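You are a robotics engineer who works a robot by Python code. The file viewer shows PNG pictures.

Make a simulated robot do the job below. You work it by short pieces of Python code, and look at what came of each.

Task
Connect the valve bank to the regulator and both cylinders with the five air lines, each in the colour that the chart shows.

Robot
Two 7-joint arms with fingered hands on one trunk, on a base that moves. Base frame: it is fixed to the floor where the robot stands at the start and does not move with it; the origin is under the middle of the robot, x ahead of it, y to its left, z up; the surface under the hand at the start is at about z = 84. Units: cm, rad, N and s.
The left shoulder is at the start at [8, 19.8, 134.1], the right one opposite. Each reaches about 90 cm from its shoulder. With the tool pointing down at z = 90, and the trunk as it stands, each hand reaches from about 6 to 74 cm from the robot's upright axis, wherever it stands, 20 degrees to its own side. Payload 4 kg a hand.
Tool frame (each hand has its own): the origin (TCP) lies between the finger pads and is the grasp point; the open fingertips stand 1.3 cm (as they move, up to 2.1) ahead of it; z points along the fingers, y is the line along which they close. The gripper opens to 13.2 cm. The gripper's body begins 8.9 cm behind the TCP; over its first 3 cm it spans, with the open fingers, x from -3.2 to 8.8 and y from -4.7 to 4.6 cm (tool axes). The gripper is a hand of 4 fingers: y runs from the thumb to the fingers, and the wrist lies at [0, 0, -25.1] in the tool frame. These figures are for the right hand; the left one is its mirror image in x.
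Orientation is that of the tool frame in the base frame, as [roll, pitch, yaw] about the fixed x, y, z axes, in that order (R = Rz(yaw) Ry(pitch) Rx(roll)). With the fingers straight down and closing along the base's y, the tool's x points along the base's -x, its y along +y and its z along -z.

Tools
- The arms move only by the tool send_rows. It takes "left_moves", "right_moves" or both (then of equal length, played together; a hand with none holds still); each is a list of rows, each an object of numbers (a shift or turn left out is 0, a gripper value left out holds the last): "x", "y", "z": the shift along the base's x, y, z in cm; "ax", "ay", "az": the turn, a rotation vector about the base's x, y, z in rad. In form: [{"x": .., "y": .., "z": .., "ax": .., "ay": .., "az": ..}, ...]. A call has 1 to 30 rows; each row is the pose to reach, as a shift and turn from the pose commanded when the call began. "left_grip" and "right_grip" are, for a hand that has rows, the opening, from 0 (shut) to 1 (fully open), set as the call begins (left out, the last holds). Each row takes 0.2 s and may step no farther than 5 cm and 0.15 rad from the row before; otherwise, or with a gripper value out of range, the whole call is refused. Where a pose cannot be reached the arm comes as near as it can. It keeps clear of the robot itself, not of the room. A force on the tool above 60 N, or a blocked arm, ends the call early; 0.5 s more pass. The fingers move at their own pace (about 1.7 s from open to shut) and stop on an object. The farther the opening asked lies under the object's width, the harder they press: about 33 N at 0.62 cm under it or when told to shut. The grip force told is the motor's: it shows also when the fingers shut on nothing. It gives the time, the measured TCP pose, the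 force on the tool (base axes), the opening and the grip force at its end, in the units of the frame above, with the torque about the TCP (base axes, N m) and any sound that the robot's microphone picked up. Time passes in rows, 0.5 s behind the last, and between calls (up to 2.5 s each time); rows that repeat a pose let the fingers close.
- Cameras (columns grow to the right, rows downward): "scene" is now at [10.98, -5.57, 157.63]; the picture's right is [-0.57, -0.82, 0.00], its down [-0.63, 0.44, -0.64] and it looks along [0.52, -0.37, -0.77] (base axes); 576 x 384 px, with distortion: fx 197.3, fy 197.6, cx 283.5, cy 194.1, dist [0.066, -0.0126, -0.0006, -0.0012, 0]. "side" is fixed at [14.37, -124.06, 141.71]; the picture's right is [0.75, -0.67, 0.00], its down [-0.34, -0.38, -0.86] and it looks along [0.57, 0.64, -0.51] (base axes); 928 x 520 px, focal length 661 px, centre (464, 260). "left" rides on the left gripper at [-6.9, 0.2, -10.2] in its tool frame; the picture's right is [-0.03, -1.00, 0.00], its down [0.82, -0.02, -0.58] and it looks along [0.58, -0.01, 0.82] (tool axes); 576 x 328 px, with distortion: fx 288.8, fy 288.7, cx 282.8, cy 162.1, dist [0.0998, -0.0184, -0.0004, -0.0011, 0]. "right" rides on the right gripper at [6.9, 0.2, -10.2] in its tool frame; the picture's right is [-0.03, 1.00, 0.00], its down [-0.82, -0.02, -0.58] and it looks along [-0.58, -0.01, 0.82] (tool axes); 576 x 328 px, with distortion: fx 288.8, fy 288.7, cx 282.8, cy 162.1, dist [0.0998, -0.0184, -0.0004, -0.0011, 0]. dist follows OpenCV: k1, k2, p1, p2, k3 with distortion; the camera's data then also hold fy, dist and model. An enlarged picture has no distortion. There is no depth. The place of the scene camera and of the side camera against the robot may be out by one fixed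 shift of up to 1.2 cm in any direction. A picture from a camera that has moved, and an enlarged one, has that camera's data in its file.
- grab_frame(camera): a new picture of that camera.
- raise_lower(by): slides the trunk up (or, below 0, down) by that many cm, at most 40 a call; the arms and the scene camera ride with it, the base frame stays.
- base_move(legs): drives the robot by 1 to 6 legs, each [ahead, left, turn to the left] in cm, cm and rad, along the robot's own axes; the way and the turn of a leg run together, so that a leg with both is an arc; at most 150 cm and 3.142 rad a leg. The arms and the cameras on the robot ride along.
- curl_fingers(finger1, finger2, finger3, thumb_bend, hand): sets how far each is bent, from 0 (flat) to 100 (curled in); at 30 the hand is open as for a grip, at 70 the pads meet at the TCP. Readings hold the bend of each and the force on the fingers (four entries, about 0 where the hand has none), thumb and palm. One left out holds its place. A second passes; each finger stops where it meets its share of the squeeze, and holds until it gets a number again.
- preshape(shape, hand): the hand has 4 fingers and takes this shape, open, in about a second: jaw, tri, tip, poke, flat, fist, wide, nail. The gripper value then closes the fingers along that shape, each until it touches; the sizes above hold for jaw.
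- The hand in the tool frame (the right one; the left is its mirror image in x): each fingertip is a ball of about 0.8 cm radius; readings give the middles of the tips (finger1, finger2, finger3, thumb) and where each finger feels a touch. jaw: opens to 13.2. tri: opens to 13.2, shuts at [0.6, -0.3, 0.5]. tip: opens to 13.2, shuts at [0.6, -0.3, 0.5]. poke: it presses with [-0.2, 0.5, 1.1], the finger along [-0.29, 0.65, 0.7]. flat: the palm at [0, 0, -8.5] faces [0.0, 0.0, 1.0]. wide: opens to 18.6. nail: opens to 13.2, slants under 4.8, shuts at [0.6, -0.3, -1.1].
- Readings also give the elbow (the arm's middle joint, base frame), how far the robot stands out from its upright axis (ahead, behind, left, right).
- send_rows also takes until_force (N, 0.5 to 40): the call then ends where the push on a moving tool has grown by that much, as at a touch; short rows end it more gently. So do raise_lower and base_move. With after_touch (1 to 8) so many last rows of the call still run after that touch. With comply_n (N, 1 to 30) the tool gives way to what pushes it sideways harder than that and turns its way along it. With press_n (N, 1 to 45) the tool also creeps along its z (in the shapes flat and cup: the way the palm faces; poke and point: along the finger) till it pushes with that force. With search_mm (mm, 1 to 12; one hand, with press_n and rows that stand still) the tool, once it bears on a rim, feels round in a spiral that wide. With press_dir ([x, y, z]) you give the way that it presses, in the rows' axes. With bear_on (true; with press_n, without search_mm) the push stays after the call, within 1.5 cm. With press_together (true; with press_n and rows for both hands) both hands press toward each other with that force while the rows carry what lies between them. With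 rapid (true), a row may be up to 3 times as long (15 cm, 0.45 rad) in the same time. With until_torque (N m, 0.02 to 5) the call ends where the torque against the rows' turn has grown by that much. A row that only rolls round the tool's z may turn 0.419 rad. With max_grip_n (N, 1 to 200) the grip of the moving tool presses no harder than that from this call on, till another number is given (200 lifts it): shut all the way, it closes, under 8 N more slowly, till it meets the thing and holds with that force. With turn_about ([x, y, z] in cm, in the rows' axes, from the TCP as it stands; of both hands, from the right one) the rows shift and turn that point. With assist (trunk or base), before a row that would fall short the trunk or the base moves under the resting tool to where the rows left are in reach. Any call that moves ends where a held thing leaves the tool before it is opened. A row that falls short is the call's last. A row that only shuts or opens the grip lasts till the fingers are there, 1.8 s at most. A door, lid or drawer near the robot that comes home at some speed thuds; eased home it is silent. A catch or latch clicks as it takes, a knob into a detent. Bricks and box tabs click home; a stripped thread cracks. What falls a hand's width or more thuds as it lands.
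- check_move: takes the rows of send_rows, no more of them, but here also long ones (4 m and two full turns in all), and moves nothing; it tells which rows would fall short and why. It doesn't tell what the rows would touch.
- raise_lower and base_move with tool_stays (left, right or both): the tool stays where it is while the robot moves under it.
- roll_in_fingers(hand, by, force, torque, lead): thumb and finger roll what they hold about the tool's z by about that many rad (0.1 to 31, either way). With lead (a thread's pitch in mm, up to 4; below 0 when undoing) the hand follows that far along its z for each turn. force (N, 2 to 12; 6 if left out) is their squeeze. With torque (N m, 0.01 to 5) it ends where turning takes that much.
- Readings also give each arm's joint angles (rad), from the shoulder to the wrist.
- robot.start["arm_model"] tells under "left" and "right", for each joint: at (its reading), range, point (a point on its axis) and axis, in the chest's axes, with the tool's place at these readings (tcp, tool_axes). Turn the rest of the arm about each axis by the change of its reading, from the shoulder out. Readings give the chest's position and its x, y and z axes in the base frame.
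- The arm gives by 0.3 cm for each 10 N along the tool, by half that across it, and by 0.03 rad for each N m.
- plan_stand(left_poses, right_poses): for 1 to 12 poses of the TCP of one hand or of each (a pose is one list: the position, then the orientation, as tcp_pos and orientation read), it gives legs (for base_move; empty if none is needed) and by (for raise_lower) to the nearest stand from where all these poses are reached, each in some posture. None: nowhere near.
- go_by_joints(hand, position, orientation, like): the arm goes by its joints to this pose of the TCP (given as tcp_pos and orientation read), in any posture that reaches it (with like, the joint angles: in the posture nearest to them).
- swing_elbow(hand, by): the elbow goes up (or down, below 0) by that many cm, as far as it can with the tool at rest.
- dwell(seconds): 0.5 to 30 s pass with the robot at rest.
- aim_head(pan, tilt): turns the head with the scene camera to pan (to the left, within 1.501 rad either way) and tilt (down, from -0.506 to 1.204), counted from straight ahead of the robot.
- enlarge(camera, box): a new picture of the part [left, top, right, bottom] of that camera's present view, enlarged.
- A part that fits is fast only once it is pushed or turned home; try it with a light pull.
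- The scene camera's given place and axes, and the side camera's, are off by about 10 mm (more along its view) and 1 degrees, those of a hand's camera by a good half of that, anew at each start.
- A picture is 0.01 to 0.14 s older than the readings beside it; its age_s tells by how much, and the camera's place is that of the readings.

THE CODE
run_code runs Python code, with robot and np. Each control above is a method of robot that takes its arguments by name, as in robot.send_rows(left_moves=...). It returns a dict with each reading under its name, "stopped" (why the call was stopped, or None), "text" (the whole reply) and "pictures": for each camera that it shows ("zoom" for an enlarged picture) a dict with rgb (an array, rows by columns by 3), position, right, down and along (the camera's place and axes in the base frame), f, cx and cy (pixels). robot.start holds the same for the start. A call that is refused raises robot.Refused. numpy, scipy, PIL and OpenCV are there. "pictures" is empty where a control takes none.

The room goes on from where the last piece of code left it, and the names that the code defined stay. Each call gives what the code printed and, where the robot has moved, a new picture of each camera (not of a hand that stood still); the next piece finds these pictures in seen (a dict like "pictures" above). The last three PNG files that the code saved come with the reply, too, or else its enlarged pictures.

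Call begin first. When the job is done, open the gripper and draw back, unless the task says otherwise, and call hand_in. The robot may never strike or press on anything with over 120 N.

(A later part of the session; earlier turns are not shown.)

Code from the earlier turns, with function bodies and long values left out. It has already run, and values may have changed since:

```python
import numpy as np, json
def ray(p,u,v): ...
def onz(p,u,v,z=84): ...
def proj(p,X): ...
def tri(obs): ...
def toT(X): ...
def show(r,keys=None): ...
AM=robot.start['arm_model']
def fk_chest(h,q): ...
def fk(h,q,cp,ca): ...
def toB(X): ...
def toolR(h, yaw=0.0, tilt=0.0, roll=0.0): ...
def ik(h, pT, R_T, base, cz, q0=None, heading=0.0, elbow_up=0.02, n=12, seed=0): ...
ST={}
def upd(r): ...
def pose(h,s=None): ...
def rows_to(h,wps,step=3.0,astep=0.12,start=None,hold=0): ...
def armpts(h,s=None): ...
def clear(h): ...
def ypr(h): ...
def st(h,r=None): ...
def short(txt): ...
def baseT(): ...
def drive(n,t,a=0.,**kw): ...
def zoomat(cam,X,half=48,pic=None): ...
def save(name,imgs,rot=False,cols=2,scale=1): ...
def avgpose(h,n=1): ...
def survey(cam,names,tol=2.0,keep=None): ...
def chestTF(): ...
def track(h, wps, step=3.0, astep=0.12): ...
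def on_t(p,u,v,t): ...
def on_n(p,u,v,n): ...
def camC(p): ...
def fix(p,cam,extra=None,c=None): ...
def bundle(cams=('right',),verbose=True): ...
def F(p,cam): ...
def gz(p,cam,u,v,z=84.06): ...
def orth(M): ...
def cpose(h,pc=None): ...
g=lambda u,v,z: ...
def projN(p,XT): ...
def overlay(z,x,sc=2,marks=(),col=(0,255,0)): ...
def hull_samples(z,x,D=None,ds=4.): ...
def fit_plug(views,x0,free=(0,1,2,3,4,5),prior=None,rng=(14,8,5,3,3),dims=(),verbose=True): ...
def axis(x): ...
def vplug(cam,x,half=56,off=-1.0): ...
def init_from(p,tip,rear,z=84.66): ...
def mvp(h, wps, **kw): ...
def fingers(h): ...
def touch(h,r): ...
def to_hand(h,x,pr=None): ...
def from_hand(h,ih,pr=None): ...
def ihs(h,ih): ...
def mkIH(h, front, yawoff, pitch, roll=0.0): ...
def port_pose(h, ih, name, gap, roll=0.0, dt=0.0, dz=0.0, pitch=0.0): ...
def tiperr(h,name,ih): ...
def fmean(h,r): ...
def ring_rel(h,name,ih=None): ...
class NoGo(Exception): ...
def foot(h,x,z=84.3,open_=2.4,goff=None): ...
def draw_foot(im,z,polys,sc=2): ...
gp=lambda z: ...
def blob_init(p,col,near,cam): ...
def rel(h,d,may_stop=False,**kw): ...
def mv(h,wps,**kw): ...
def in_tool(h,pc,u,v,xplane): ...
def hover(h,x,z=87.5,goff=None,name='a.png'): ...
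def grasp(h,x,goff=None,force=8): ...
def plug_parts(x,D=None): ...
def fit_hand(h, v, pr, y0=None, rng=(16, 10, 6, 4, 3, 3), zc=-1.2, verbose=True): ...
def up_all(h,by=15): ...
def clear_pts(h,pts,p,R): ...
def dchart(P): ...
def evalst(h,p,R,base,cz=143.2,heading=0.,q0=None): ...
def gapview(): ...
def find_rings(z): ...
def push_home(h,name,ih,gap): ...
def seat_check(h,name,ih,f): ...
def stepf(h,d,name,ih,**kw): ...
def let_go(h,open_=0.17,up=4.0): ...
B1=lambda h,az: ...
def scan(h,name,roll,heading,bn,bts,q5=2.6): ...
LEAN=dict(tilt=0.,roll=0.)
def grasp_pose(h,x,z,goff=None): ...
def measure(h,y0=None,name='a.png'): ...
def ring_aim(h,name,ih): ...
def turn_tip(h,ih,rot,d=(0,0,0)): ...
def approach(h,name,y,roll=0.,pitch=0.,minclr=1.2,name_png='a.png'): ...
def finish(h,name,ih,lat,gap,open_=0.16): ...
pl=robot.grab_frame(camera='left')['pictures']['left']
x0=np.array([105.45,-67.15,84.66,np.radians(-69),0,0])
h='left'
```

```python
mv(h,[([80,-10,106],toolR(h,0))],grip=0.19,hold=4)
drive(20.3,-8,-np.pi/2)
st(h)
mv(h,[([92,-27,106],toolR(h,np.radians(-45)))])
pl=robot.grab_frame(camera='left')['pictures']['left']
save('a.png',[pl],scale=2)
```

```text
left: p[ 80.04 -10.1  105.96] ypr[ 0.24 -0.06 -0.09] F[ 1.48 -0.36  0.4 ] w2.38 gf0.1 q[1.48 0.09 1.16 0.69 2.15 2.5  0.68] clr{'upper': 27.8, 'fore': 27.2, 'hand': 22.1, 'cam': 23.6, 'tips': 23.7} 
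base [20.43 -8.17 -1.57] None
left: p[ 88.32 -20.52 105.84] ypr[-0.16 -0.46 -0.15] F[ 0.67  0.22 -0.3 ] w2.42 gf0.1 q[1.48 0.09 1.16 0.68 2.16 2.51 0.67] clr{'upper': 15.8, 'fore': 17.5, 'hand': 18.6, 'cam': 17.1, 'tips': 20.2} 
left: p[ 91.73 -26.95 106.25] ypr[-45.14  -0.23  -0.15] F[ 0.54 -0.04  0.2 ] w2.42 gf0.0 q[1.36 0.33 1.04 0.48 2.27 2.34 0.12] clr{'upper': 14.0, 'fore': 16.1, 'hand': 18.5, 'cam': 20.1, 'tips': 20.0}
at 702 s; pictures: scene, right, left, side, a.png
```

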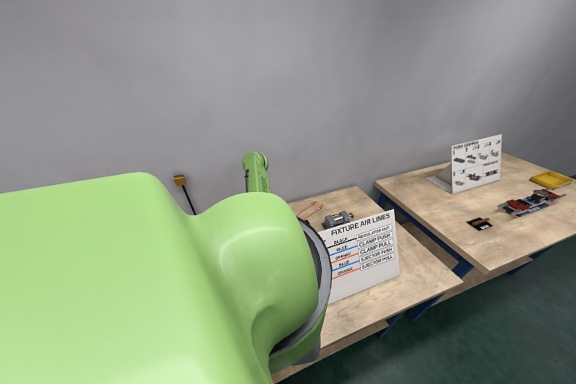

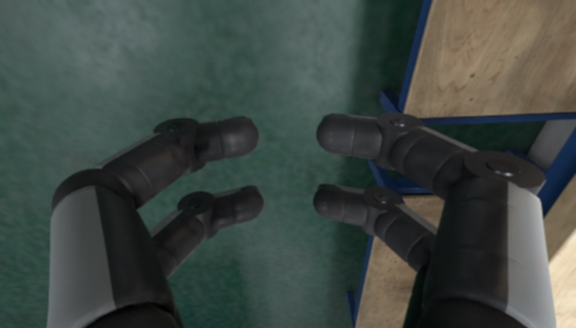

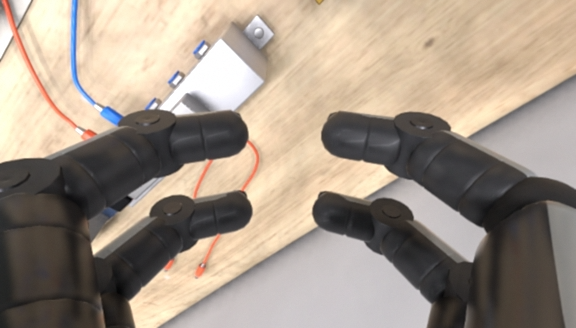

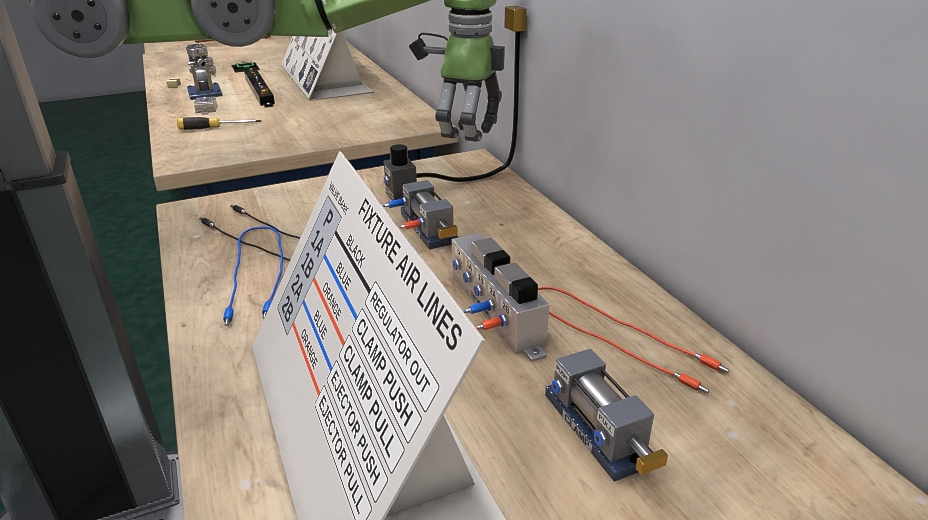

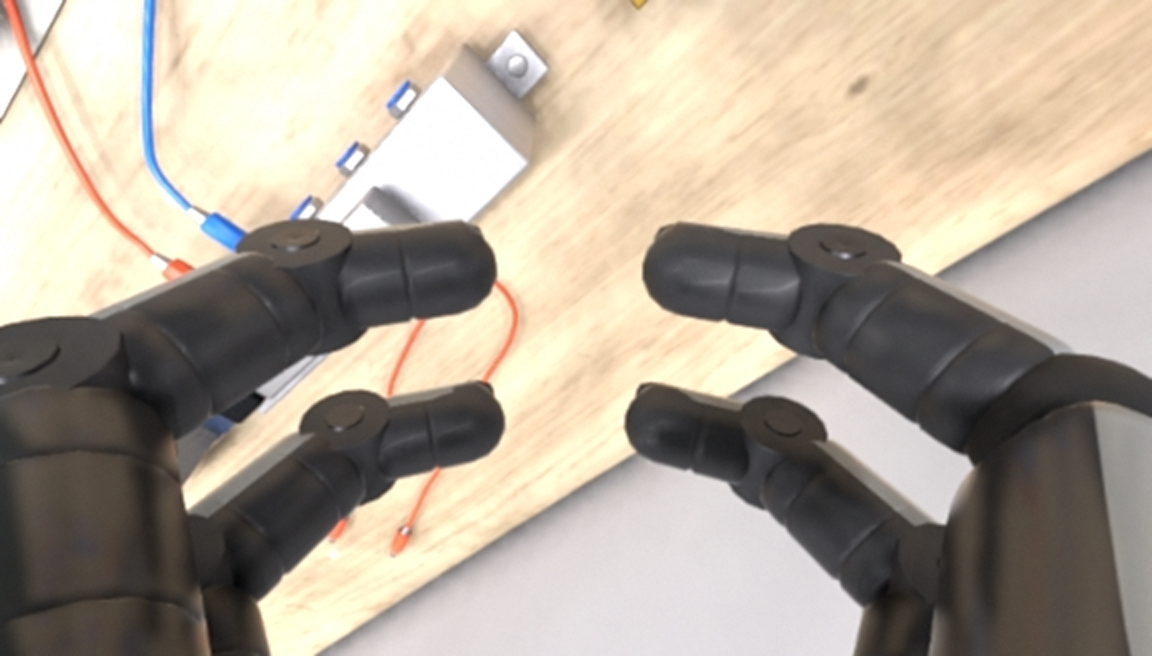

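```python
mv(h,[([98,-34,104],toolR(h,np.radians(-80)))],grip=0.85,hold=4)
pl=robot.grab_frame(camera='left')['pictures']['left']
save('a.png',[pl],scale=2)
```

```text
left: p[ 98.21 -33.99 103.88] ypr[-79.63   0.4    0.03] F[ 0.32 -0.    0.2 ] w11.22 gf0.0 q[ 1.27  0.86  0.48  0.29  2.5   1.98 -0.17] clr{'upper': 14.2, 'fore': 17.1, 'hand': 23.0, 'cam': 26.2, 'tips': 24.9}
at 704 s; pictures: scene, left, side, a.png
```

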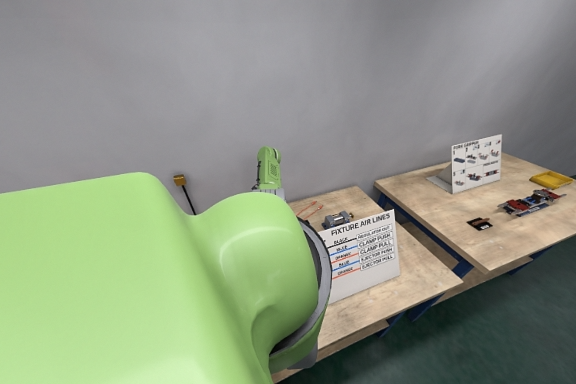

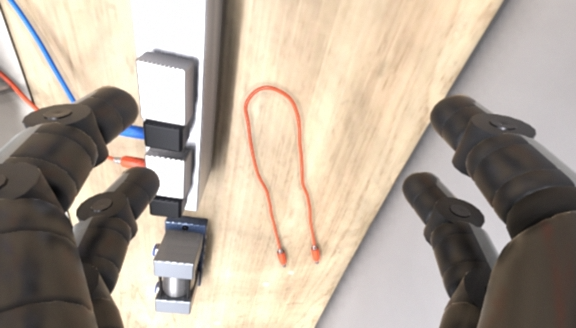

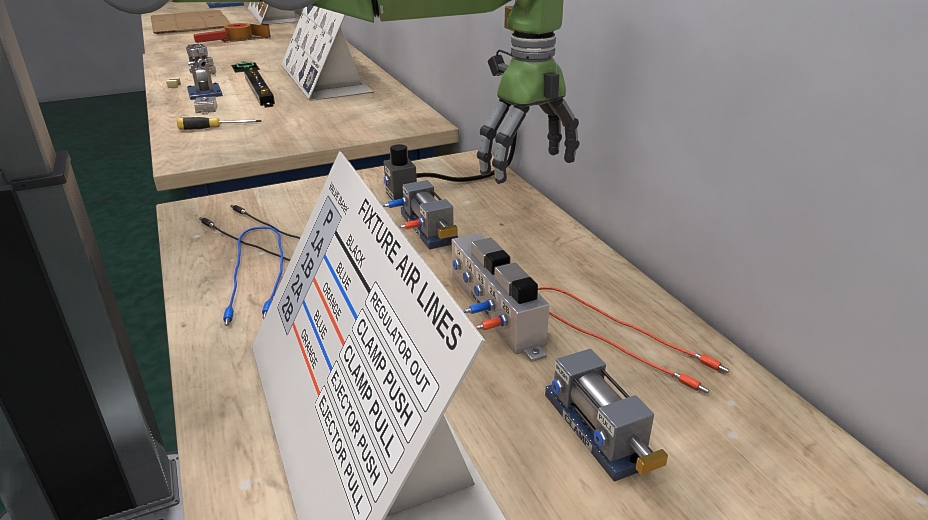

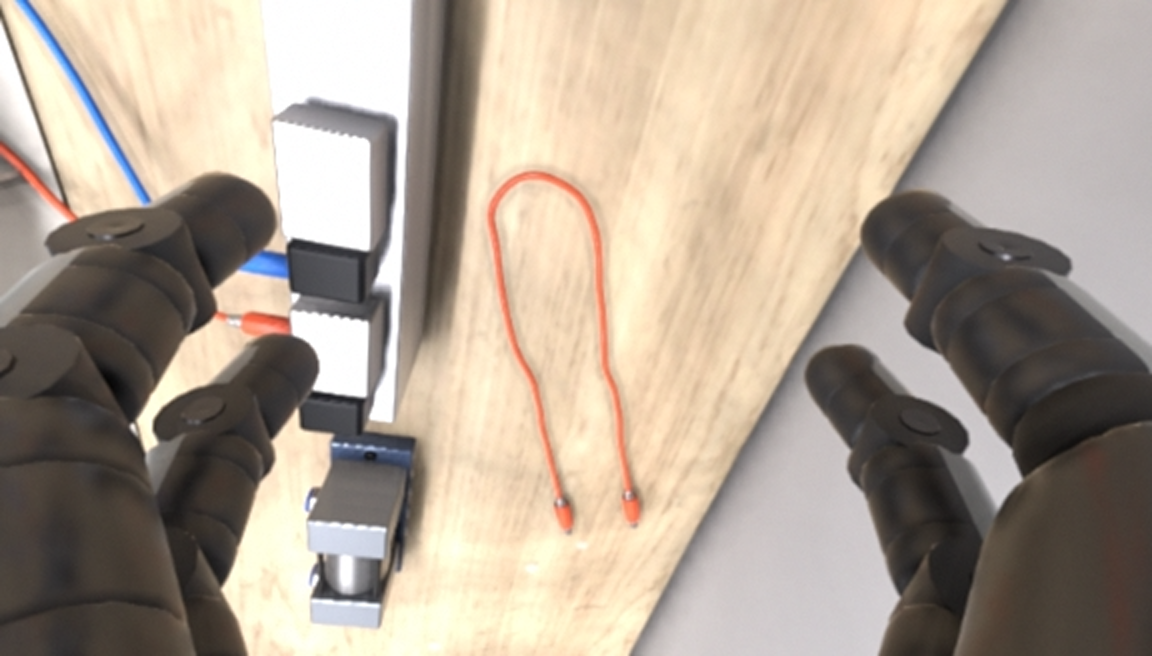

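```python
v=F(pl,'left')
for nm,(a,b) in dict(n_plug=(560,500),n1=(530,378),n2=(505,310),n3=(491,215),n4=(502,186),apex=(535,174),f4=(575,190),f3=(597,240),f2=(603,310),f1=(607,372),f_plug=(630,492)).items():
    print(nm,toT(onz(v,a/2-.25,b/2-.25,84.3)))
for nm,(a,b,z) in dict(bank_top_back=(400,300,91.4),bank_bottom_back=(428,290,84.06),bb2=(446,20,84.06),wall=(860,240,84.06),wall2=(700,560,84.06),sol=(372,250,94.2)).items():
    print(nm,toT(onz(v,a/2,b/2,z)))
print(ST['chest position'])
```

```text
n_plug [103.92 -64.78  84.3 ]
n1 [ 99.44 -52.74  84.3 ]
n2 [ 97.02 -47.63  84.3 ]
n3 [ 95.39 -41.54  84.3 ]
n4 [ 95.75 -39.78  84.3 ]
apex [ 97.35 -38.77  84.3 ]
f4 [ 99.58 -39.2   84.3 ]
f3 [101.42 -41.84  84.3 ]
f2 [102.91 -46.41  84.3 ]
f1 [104.36 -51.19  84.3 ]
f_plug [109.08 -62.72  84.3 ]
bank_top_back [ 92.2  -43.16  91.4 ]
bank_bottom_back [ 92.34 -47.32  84.06]
bb2 [ 92.3  -32.79  84.06]
wall [115.89 -39.13  84.06]
wall2 [117.53 -70.48  84.06]
sol [ 91.66 -39.1   94.2 ]
[16.89, -14.06, 142.47]
at 704 s; pictures: none, as the robot has not moved
```

```python
mv(h,[([98.3,-36,104],toolR(h,np.radians(-175)))])
r=upd(robot.preshape(shape='poke',hand=h)); print(r['text'][:1500]); fingers(h)
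pl=robot.grab_frame(camera='left')['pictures']['left']
save('a.png',[pl],scale=2)
```

```text
left: p[ 98.21 -36.06 104.06] ypr[-175.21    0.     -0.38] F[ 0.35 -0.1  -0.4 ] w11.22 gf0.1 q[ 1.24  0.95  0.41  0.25  2.49  1.97 -1.8 ] clr{'upper': 14.0, 'fore': 17.1, 'hand': 23.0, 'cam': 33.7, 'tips': 24.9} 
time_s: 709.6
left_tcp_pos: [82.22, -64.64, 104.03]
left_orientation: [3.135, -0.001, 2.911]
left_wrist_force: [0.1, -0.3, 0.3]
left_torque: [-0.02, 0.01, 0.03]
left_gripper_width: 0.0
left_gripper_force: 0.0
left_shape: poke
left_bend: [80.0, 81.0, 81.0, 32.0]
left_finger forces: [0.0, 0.1, 0.1, 0.0, 0.0, 0.1]
left_fingertips: [[-1.77, 0.91, -3.01], [1.83, 1.04, -3.09], [1.75, -0.93, -3.08], [-0.09, 0.23, 0.49]]
left_joint angles: [1.237, 0.951, 0.408, 0.253, 2.489, 1.974, -1.803]
left_elbow: [57.71, -46.1, 131.91]
right_tcp_pos: [-5.46, -57.06, 95.91]
right_orientation: [-3.139, 0.0, 1.252]
right_wrist_force: [0.2, 0.3, -0.7]
right_torque: [0.01, 0.03, 0.0]
right_gripper_width: 2.33
right_gripper_force: 0.0
right_shape: nail
right_bend: [69.0, 69.0, 68.0, 53.0]
right_finger forces: [0.0, 0.1, 0.0, 0.1, 0.0, 0.0]
right_fingertips: [[1.79, 1.88, -1.14], [-1.76, 1.96, -1.14], [-1.75, -1.95, -1.03], [1.74, -1.87, -1.14]]
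right_joint angles: [-0.288, -0.206, 1.026, 1.03, 2.271, 2.344, 0.993]
right_elbow: [-4.77, -26.69, 116.22]
trunk travel left (down, up): [-82.3, 1.7]
robot x, y, heading: [16.9, -14.03, -1.88]
stands out: [54.0, 27.5, 87.6, 27.9]
chest position: [16.85, -14.09, 141.36]
chest axes: [[-0.3075, -0.9515, -0.0017], [0.9515, -0.3075, -0.0022], [0.0016, -0.0023, 1.0]]
head pan, tilt: [1.203, 0.7]
stops so far: 3
  tips [[-1.77, 0.91, -3.01], [1.83, 1.04, -3.09], [1.75, -0.93, -3.08], [-0.09, 0.23, 0.49]] ff [0.0, 0.1, 0.1, 0.0, 0.0, 0.1] bend [80.0, 81.0, 81.0, 32.0]
at 710 s; pictures: scene, left, side, a.png
```

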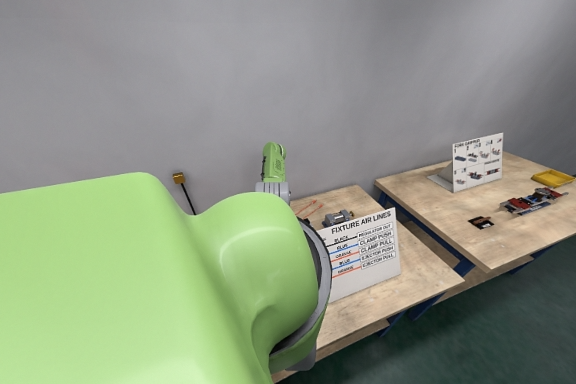

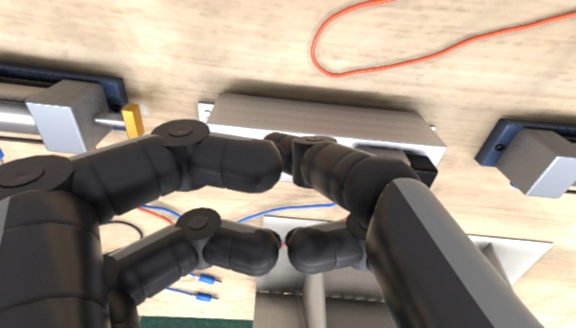

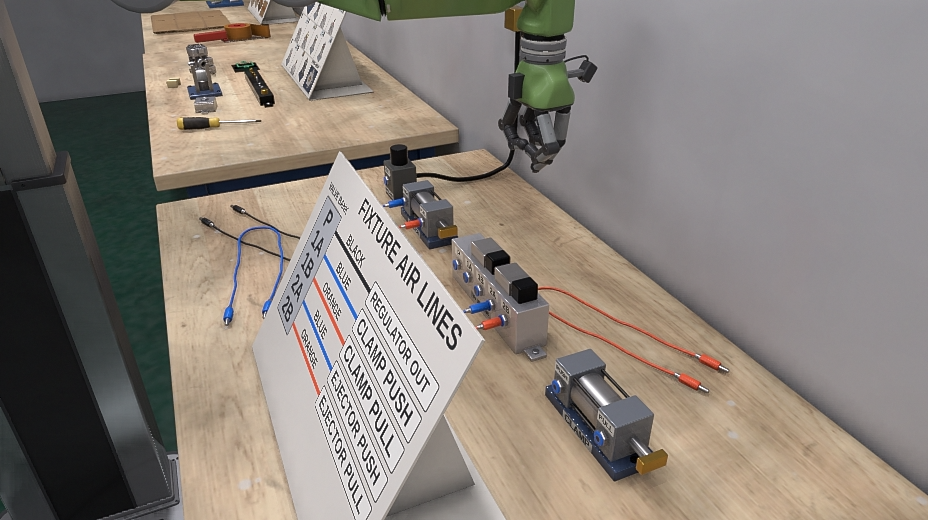

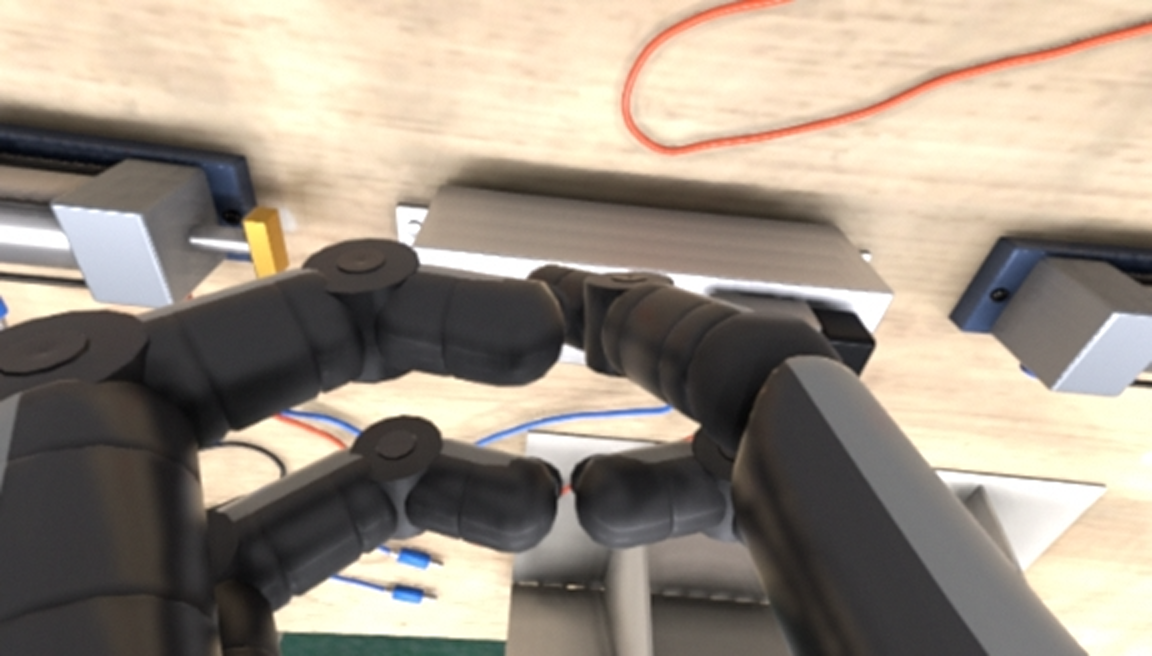

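```python
TH=np.array([-0.09,0.23,0.49])
Rk=toolR(h,np.radians(-178),-0.12,0.35)
def tp(n,t,z): return np.array([n,t,z])-Rk@TH
for cz in (128,131,134,137):
    print(cz,evalst(h,tp(98.4,-42,85),Rk,baseT()[:2],cz=cz,heading=-np.pi/2,q0=ST[h+'_joint angles']))
mv(h,[(tp(98.6,-40,104),Rk)])
upd(robot.raise_lower(by=-9)); st(h); print(ST['chest position'])
```

```text
128 (np.float64(0.12), array([ 1.26,  0.91, -0.21,  1.06,  2.84,  1.83, -1.76]), {'upper': 3.8, 'fore': 7.2, 'hand': 19.6, 'cam': 30.3, 'tips': 20.7})
131 (np.float64(1.28), array([ 1.24,  0.88, -0.21,  1.03,  2.84,  1.76, -1.73]), {'upper': 4.0, 'fore': 6.0, 'hand': 18.9, 'cam': 30.3, 'tips': 20.7})
134 (np.float64(2.48), array([ 1.23,  0.86, -0.21,  1.  ,  2.84,  1.69, -1.69]), {'upper': 4.0, 'fore': 4.9, 'hand': 18.1, 'cam': 30.3, 'tips': 20.7})
137 (np.float64(3.7), array([ 1.21,  0.84, -0.21,  0.95,  2.84,  1.61, -1.64]), {'upper': 4.0, 'fore': 4.2, 'hand': 17.3, 'cam': 30.3, 'tips': 20.7})
left: p[ 98.38 -39.99 104.57] ypr[-175.61   -6.19   20.43] F[ 0.09 -0.29  0.4 ] w0.0 gf0.0 q[ 1.3   0.61  0.63  0.54  2.84  1.88 -1.81] clr{'upper': 10.8, 'fore': 13.5, 'hand': 22.0, 'cam': 32.5, 'tips': 24.0} 
left: p[ 98.52 -40.03  95.6 ] ypr[-175.61   -6.65   20.55] F[ 1.04  0.02 -0.6 ] w0.0 gf0.0 q[ 1.3   0.6   0.62  0.56  2.84  1.88 -1.81] clr{'upper': 6.0, 'fore': 8.2, 'hand': 20.9, 'cam': 32.4, 'tips': 23.9} 
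[16.84, -14.01, 132.56]
at 713 s; pictures: scene, right, left, side
```

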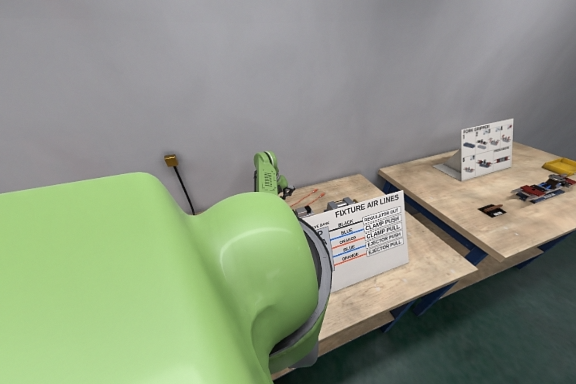

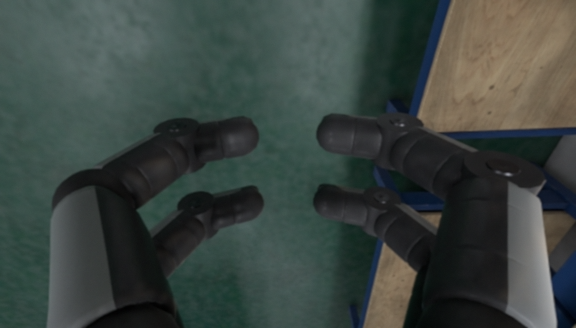

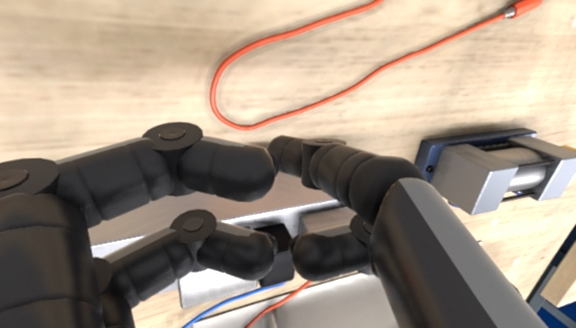

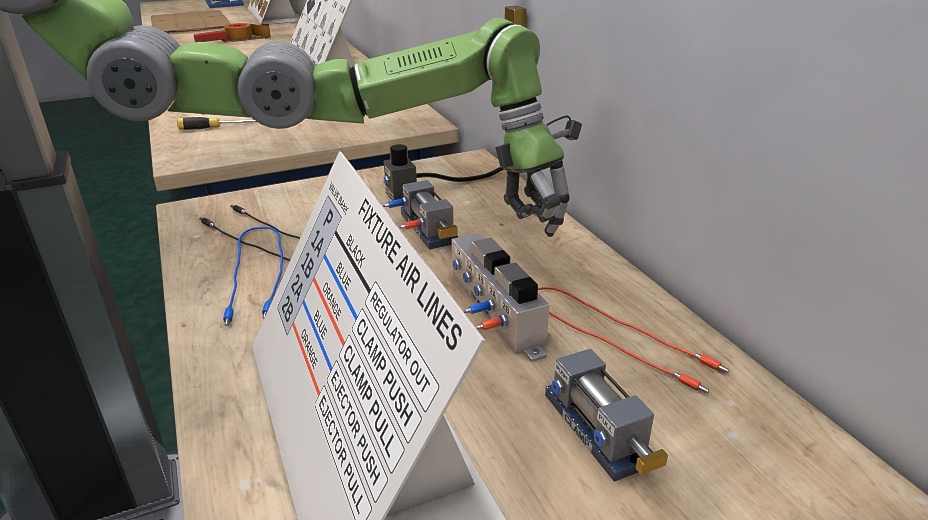

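```python
res=[]
for roll in (0.1,0.2,0.27):
  for tilt in (-0.1,-0.16):
    R_=toolR(h,np.radians(-178),tilt,roll); p_=np.array([98.6,-41.7,85])-R_@TH
    for bt in (-8.2,-4,0):
      for cz in (122,125,128,131,134):
        e,q,c=evalst(h,p_,R_,(20.4,bt),cz=cz,heading=-np.pi/2,q0=ST[h+'_joint angles'])
        if e<0.05: res.append((min(c['upper'],c['fore']),roll,tilt,bt,cz,np.round(q,2)))
res.sort(key=lambda a:-a[0])
for r_ in res[:14]: print(r_)
```

```text
(6.8, 0.27, -0.16, 0, 122, array([ 1.1 ,  0.88,  0.58,  0.12,  2.84,  1.55, -1.52]))
(6.8, 0.27, -0.16, 0, 125, array([ 1.1 ,  0.88,  0.41,  0.29,  2.84,  1.55, -1.52]))
(6.8, 0.27, -0.16, 0, 128, array([ 1.1 ,  0.96,  0.08,  0.53,  2.84,  1.55, -1.52]))
(6.4, 0.27, -0.1, 0, 122, array([ 1.11,  1.  ,  0.36,  0.22,  2.84,  1.63, -1.57]))
(6.4, 0.27, -0.1, 0, 125, array([ 1.11,  1.05,  0.1 ,  0.44,  2.84,  1.63, -1.57]))
(6.0, 0.2, -0.1, 0, 125, array([ 1.09,  1.25,  0.01,  0.17,  2.84,  1.48, -1.5 ]))
(6.0, 0.2, -0.16, 0, 128, array([ 1.07,  1.08,  0.18,  0.15,  2.84,  1.38, -1.44]))
(5.8, 0.2, -0.1, 0, 122, array([ 1.09,  1.18,  0.23,  0.05,  2.82,  1.53, -1.51]))
(5.8, 0.2, -0.16, 0, 125, array([ 1.07,  1.03,  0.37,  0.05,  2.82,  1.44, -1.46]))
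(5.6, 0.2, -0.16, 0, 122, array([ 1.07,  0.99,  0.49,  0.05,  2.78,  1.53, -1.49]))
(5.3, 0.27, -0.16, -4, 122, array([ 1.16,  0.74,  0.78,  0.07,  2.84,  1.59, -1.59]))
(5.3, 0.27, -0.16, -4, 125, array([ 1.16,  0.72,  0.64,  0.24,  2.84,  1.59, -1.59]))
(5.3, 0.27, -0.16, -4, 128, array([ 1.16,  0.75,  0.42,  0.43,  2.84,  1.59, -1.59]))
(5.3, 0.27, -0.16, -4, 131, array([ 1.16,  0.91, -0.06,  0.74,  2.84,  1.59, -1.59]))
at 713 s; pictures: none, as the robot has not moved
```

```python
Rk=toolR(h,np.radians(-178),-0.13,0.19)
mv(h,[(tp(99,-39,98),Rk)])
drive(20.4,-2,-np.pi/2); st(h)
upd(robot.raise_lower(by=125.5-ST['chest position'][2])); st(h)
mv(h,[(tp(99,-41.5,91),Rk),(tp(98.7,-41.8,87),Rk)],step=1.5,until_force=4,minclr=4)
print(ST['chest position'])
```

```text
left: p[ 98.8  -39.09  98.44] ypr[-176.7    -7.1    11.03] F[-0.73  0.29  0.6 ] w0.0 gf0.0 q[ 1.25  0.68  0.66  0.47  2.62  1.99 -1.84] clr{'upper': 5.6, 'fore': 8.7, 'hand': 21.6, 'cam': 32.5, 'tips': 24.5} 
base [19.77 -2.2  -1.57] None
left: p[ 98.68 -33.02  98.53] ypr[-176.99   -7.1    11.26] F[ 0.03 -0.1   0.8 ] w0.0 gf0.0 q[ 1.25  0.69  0.66  0.47  2.62  1.99 -1.84] clr{'upper': 11.2, 'fore': 13.2, 'hand': 22.1, 'cam': 32.7, 'tips': 24.7} 
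left: p[ 98.71 -33.31  91.63] ypr[-176.93   -7.16   10.98] F[0.07 0.76 0.3 ] w0.0 gf0.0 q[ 1.25  0.69  0.65  0.47  2.62  1.99 -1.84] clr{'upper': 9.4, 'fore': 11.1, 'hand': 21.5, 'cam': 33.4, 'tips': 22.6} 
left: p[ 98.4  -41.83  87.52] ypr[-176.53   -7.51   11.15] F[ 0.69 -0.2   0.3 ] w0.0 gf0.0 q[ 1.12  0.93  0.31  0.41  2.72  1.72 -1.6 ] clr{'upper': 4.8, 'fore': 6.4, 'hand': 19.9, 'cam': 31.4, 'tips': 21.2} 
[18.84, -8.31, 125.67]
at 723 s; pictures: scene, right, left, side
```

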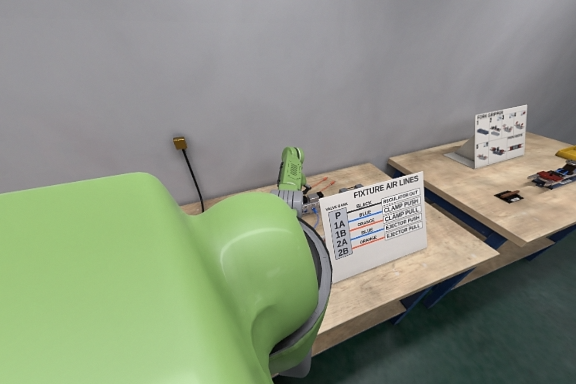

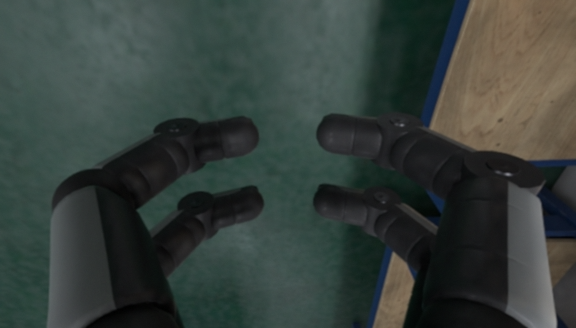

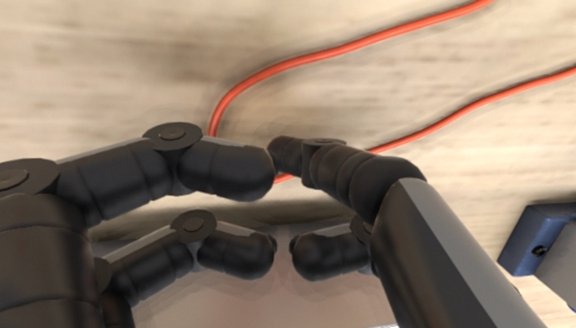

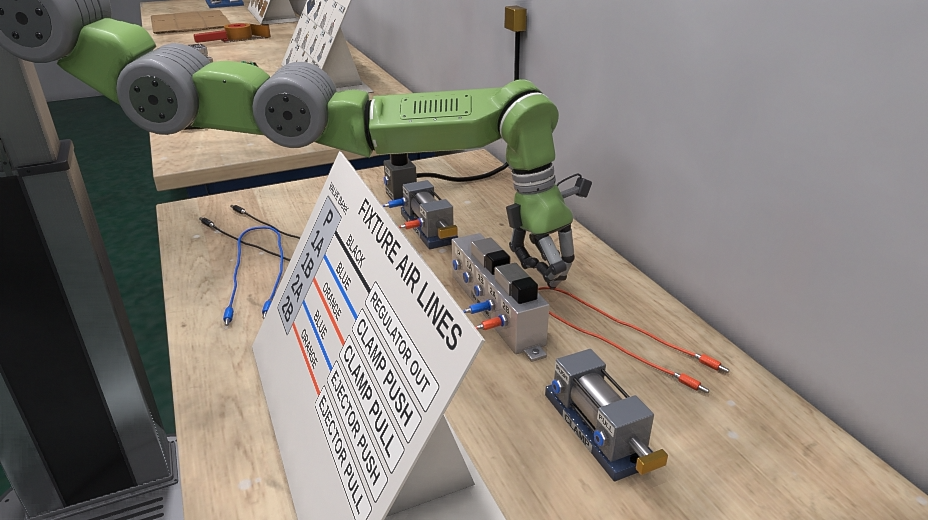

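```python
r=rel(h,(0.1,0,-2.8),n=16,until_force=2.5); z0=pose(h)[0][2]; print('touch',z0,r['stopped'])
r=rel(h,(0,0,0.18),hold=2)
z1=pose(h)[0][2]
r=rel(h,(1.2,9,0),n=12,until_force=4)
```

```text
left: p[ 98.67 -41.83  85.5 ] ypr[-176.53   -7.39   11.15] F[ 0.32 -0.    1.1 ] w0.0 gf0.1 q[ 1.12  0.97  0.22  0.39  2.76  1.64 -1.57] clr{'upper': 4.7, 'fore': 6.5, 'hand': 20.1, 'cam': 30.8, 'tips': 21.1} STOP stopped in row 14 (left hand): the force on the tool changed by as much as was asked; the commanded pose now lies on the row's line, as far along as the tool got
touch 85.5 stopped in row 14 (left hand): the force on the tool changed by as much as was asked; the commanded pose now lies on the row's line, as far along as the tool got
left: p[ 98.63 -41.78  85.49] ypr[-176.53   -7.39   11.15] F[ 0.75 -0.7   0.  ] w0.0 gf0.1 q[ 1.12  0.96  0.24  0.39  2.75  1.65 -1.57] clr{'upper': 4.7, 'fore': 6.5, 'hand': 20.0, 'cam': 30.8, 'tips': 21.1} 
left: p[ 99.67 -32.87  85.77] ypr[-176.53   -7.39   11.15] F[-1.3  0.1  2. ] w0.0 gf0.0 q[ 1.26  0.74  0.45  0.5   2.71  1.8  -1.77] clr{'upper': 9.4, 'fore': 11.9, 'hand': 21.4, 'cam': 32.2, 'tips': 22.3}
at 732 s; pictures: scene, left, side
```

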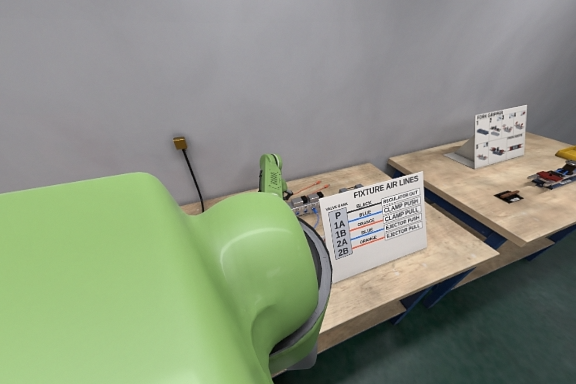

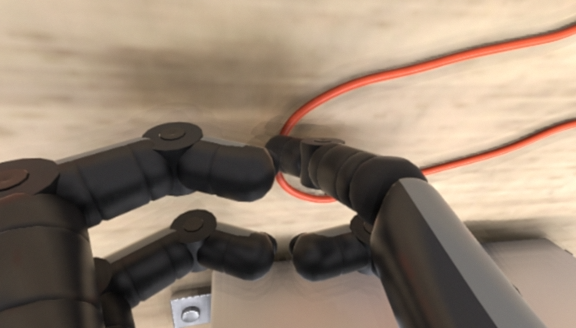

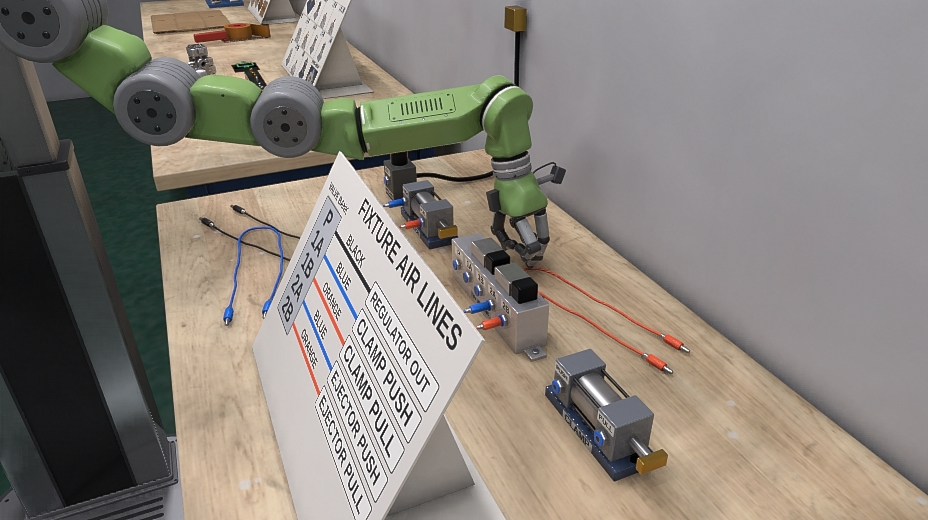

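```python
r=rel(h,(0.4,12,-0.08),n=14,until_force=5)
if not r['stopped']: r=rel(h,(0,11,0),n=14,until_force=5)
```

```text
left: p[100.07 -20.93  85.81] ypr[-176.64   -7.62   11.38] F[ 0.11 -2.28  4.1 ] w0.0 gf0.1 q[ 1.47  0.59  0.59  0.56  2.69  1.92 -2.02] clr{'upper': 15.2, 'fore': 19.2, 'hand': 25.9, 'cam': 36.1, 'tips': 26.4} 
left: p[100.16  -9.86  85.72] ypr[-176.53   -7.39   11.32] F[-0.72 -3.28  4.8 ] w0.0 gf0.0 q[ 1.66  0.58  0.61  0.54  2.7   1.97 -2.23] clr{'upper': 20.2, 'fore': 25.8, 'hand': 32.8, 'cam': 42.1, 'tips': 33.1}
at 742 s; pictures: scene, left, side
```

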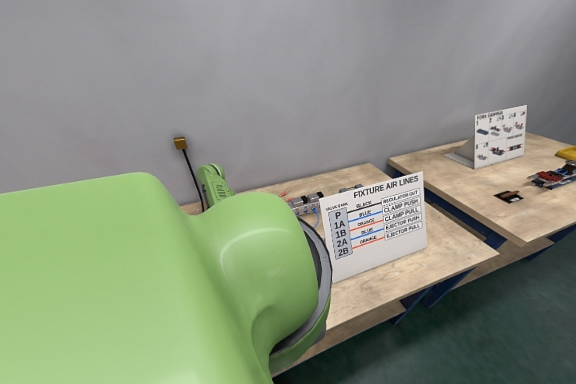

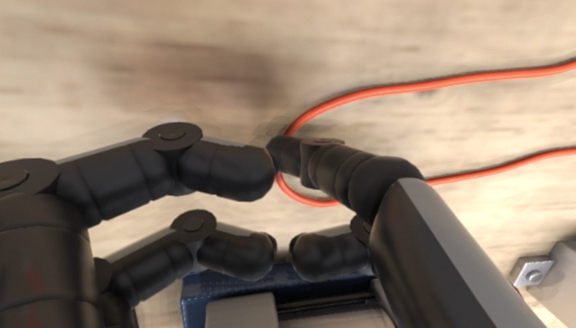

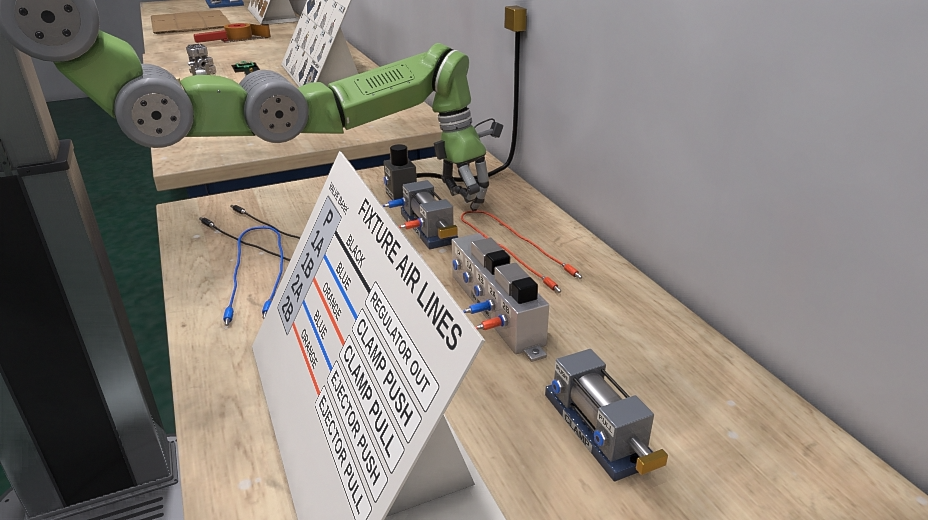

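```python
ps=robot.grab_frame(camera='side')['pictures']['side']
for px in [(440,177),(465,179),(490,174),(557,288),(578,274)]: print(px,gz(ps,'side',*px,z=84.6))
r=rel(h,(0,3,0),n=6,until_force=4)
r=rel(h,(0,-0.8,2),n=4,quiet=True)
mv(h,[([100,-10,97],None)],quiet=True)
upd(robot.raise_lower(by=7))
mv(h,[([99,-24,103],toolR(h,np.radians(-85)))])
r=upd(robot.preshape(shape='nail',hand=h)); fingers(h)
pl=robot.grab_frame(camera='left')['pictures']['left']
save('a.png',[pl],scale=2)
```

```text
(440, 177) [100.23   7.05  84.6 ]
(465, 179) [104.66   3.95  84.6 ]
(490, 174) [110.63   4.19  84.6 ]
(557, 288) [100.72 -40.14  84.6 ]
(578, 274) [105.96 -37.95  84.6 ]
left: p[100.07  -6.8   85.82] ypr[-176.47   -7.62   11.15] F[-0.42 -1.61  4.5 ] w0.0 gf0.0 q[ 1.71  0.6   0.6   0.52  2.71  1.96 -2.29] clr{'upper': 21.6, 'fore': 27.7, 'hand': 35.0, 'cam': 44.0, 'tips': 35.3} 
left: p[ 99.2  -23.93 102.96] ypr[-85.02   0.06   0.03] F[-0.06  0.19 -0.3 ] w0.0 gf0.0 q[ 1.34  0.91  0.45  0.53  2.23  2.41 -0.6 ] clr{'upper': 14.2, 'fore': 18.2, 'hand': 26.0, 'cam': 32.0, 'tips': 28.0} 
  tips [[-1.73, 7.2, 0.58], [1.74, 7.24, 0.62], [1.78, -7.2, 0.63], [-1.72, -7.27, 0.6]] ff [0.1, 0.0, 0.0, 0.1, 0.1, 0.0] bend [31.0, 31.0, 31.0, 31.0]
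at 752 s; pictures: scene, right, left, side, a.png
```

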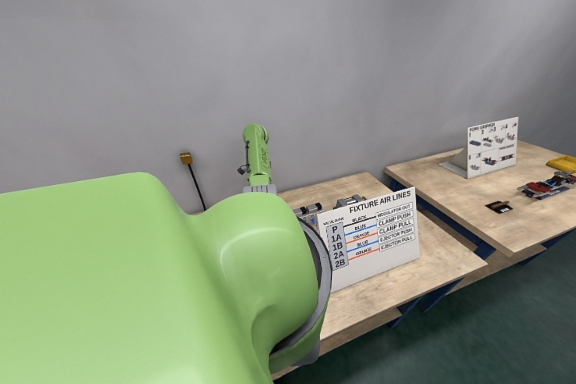

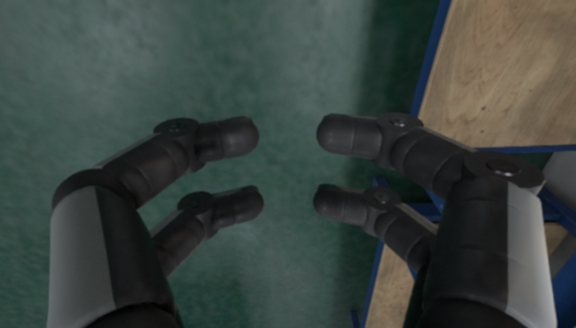

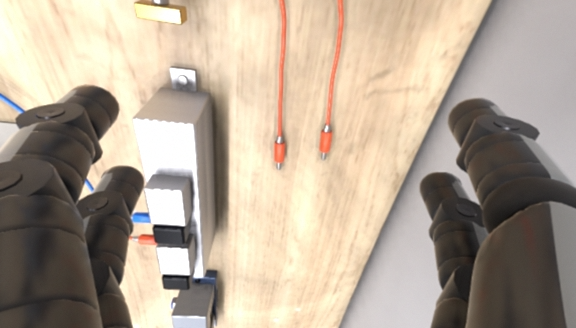

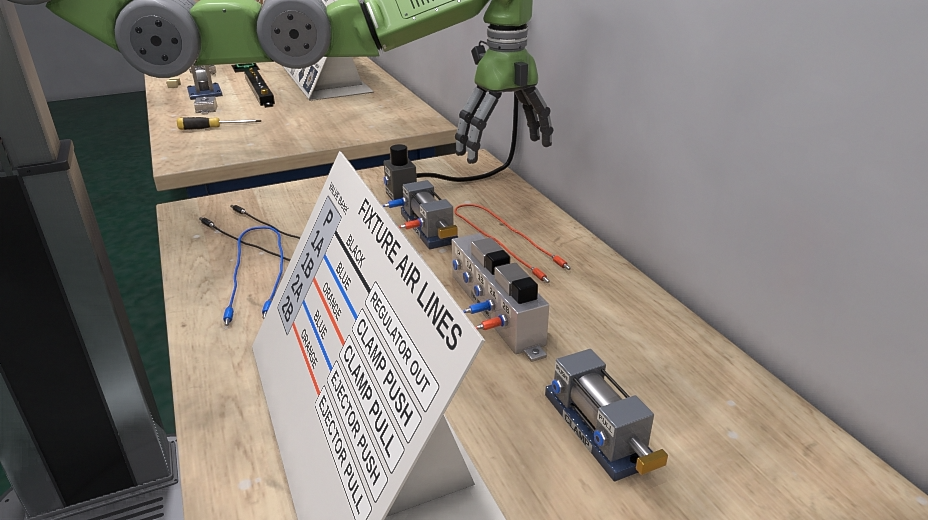

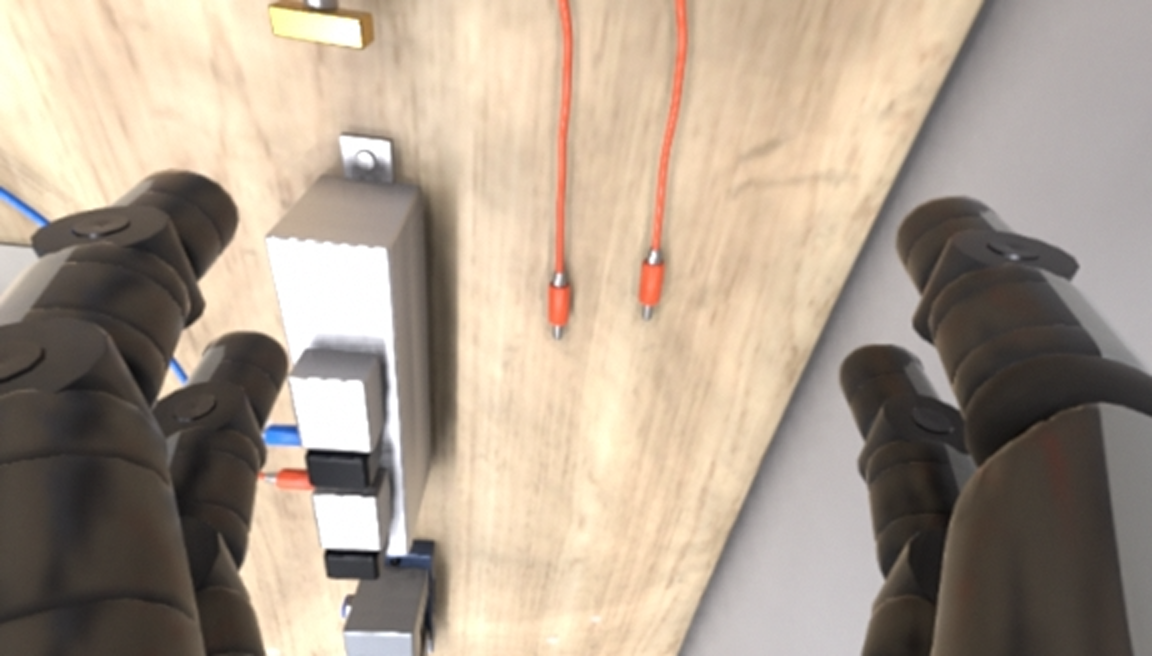

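```python
v=F(pl,'left')
xn=init_from(v,(557/2,337/2),(560/2,272/2)); xf=init_from(v,(646/2,318/2),(655/2,250/2)); print(xn,xf)
mv(h,[([100,-27,103],toolR(h,np.radians(-178)))],quiet=True)
r=upd(robot.preshape(shape='poke',hand=h)); fingers(h)
Rk=toolR(h,np.radians(-178),-0.3,0.08)
tf=xf[1]+1.6
for cz in (124,127,130): print(cz,evalst(h,tp(108,tf,85),Rk,baseT()[:2],cz=cz,heading=-np.pi/2,q0=ST[h+'_joint angles']))
mv(h,[(tp(102.3,tf,96),Rk)])
upd(robot.raise_lower(by=126-ST['chest position'][2])); st(h)
mv(h,[(tp(102.4,tf,86.8),Rk)],step=1.5,until_force=4,minclr=4)
```

```text
len 4.56
len 4.53
[100.06 -37.17  84.66  -1.5    0.     0.  ] [105.14 -35.2   84.66  -1.48   0.     0.  ]
  tips [[-1.75, 0.88, -3.23], [1.85, 0.98, -3.11], [1.8, -0.86, -3.25], [-0.09, 0.17, 0.55]] ff [0.0, 0.0, 0.0, 0.1, 0.0, 0.1] bend [81.0, 80.0, 81.0, 31.0]
124 (np.float64(1.21), array([ 1.22,  1.34, -0.21,  0.33,  2.72,  1.33, -1.54]), {'upper': 7.6, 'fore': 10.8, 'hand': 23.8, 'cam': 37.8, 'tips': 29.2})
127 (np.float64(1.82), array([ 1.22,  1.3 , -0.21,  0.33,  2.74,  1.26, -1.51]), {'upper': 8.3, 'fore': 10.7, 'hand': 23.2, 'cam': 37.8, 'tips': 29.2})
130 (np.float64(2.55), array([ 1.22,  1.25, -0.21,  0.33,  2.77,  1.19, -1.49]), {'upper': 8.8, 'fore': 10.7, 'hand': 22.4, 'cam': 37.8, 'tips': 29.2})
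left: p[102.11 -33.7   96.57] ypr[-176.76  -17.42    4.79] F[-0.09  0.92 -0.2 ] w0.0 gf0.0 q[ 1.19  0.73  0.48  0.6   2.53  1.8  -1.71] clr{'upper': 8.2, 'fore': 9.8, 'hand': 21.3, 'cam': 33.8, 'tips': 26.7} 
left: p[102.08 -33.62  90.46] ypr[-176.76  -17.42    4.79] F[-0.22  0.67  0.5 ] w0.0 gf0.0 q[ 1.19  0.73  0.47  0.61  2.53  1.8  -1.71] clr{'upper': 7.7, 'fore': 9.0, 'hand': 19.9, 'cam': 34.5, 'tips': 25.3} 
left: p[102.2  -33.87  87.05] ypr[-176.76  -17.42    4.73] F[ 0.38 -0.19  0.  ] w0.0 gf0.0 q[ 1.19  0.74  0.39  0.59  2.57  1.7  -1.66] clr{'upper': 7.6, 'fore': 9.1, 'hand': 19.6, 'cam': 33.3, 'tips': 24.4}
at 763 s; pictures: scene, right, left, side
```

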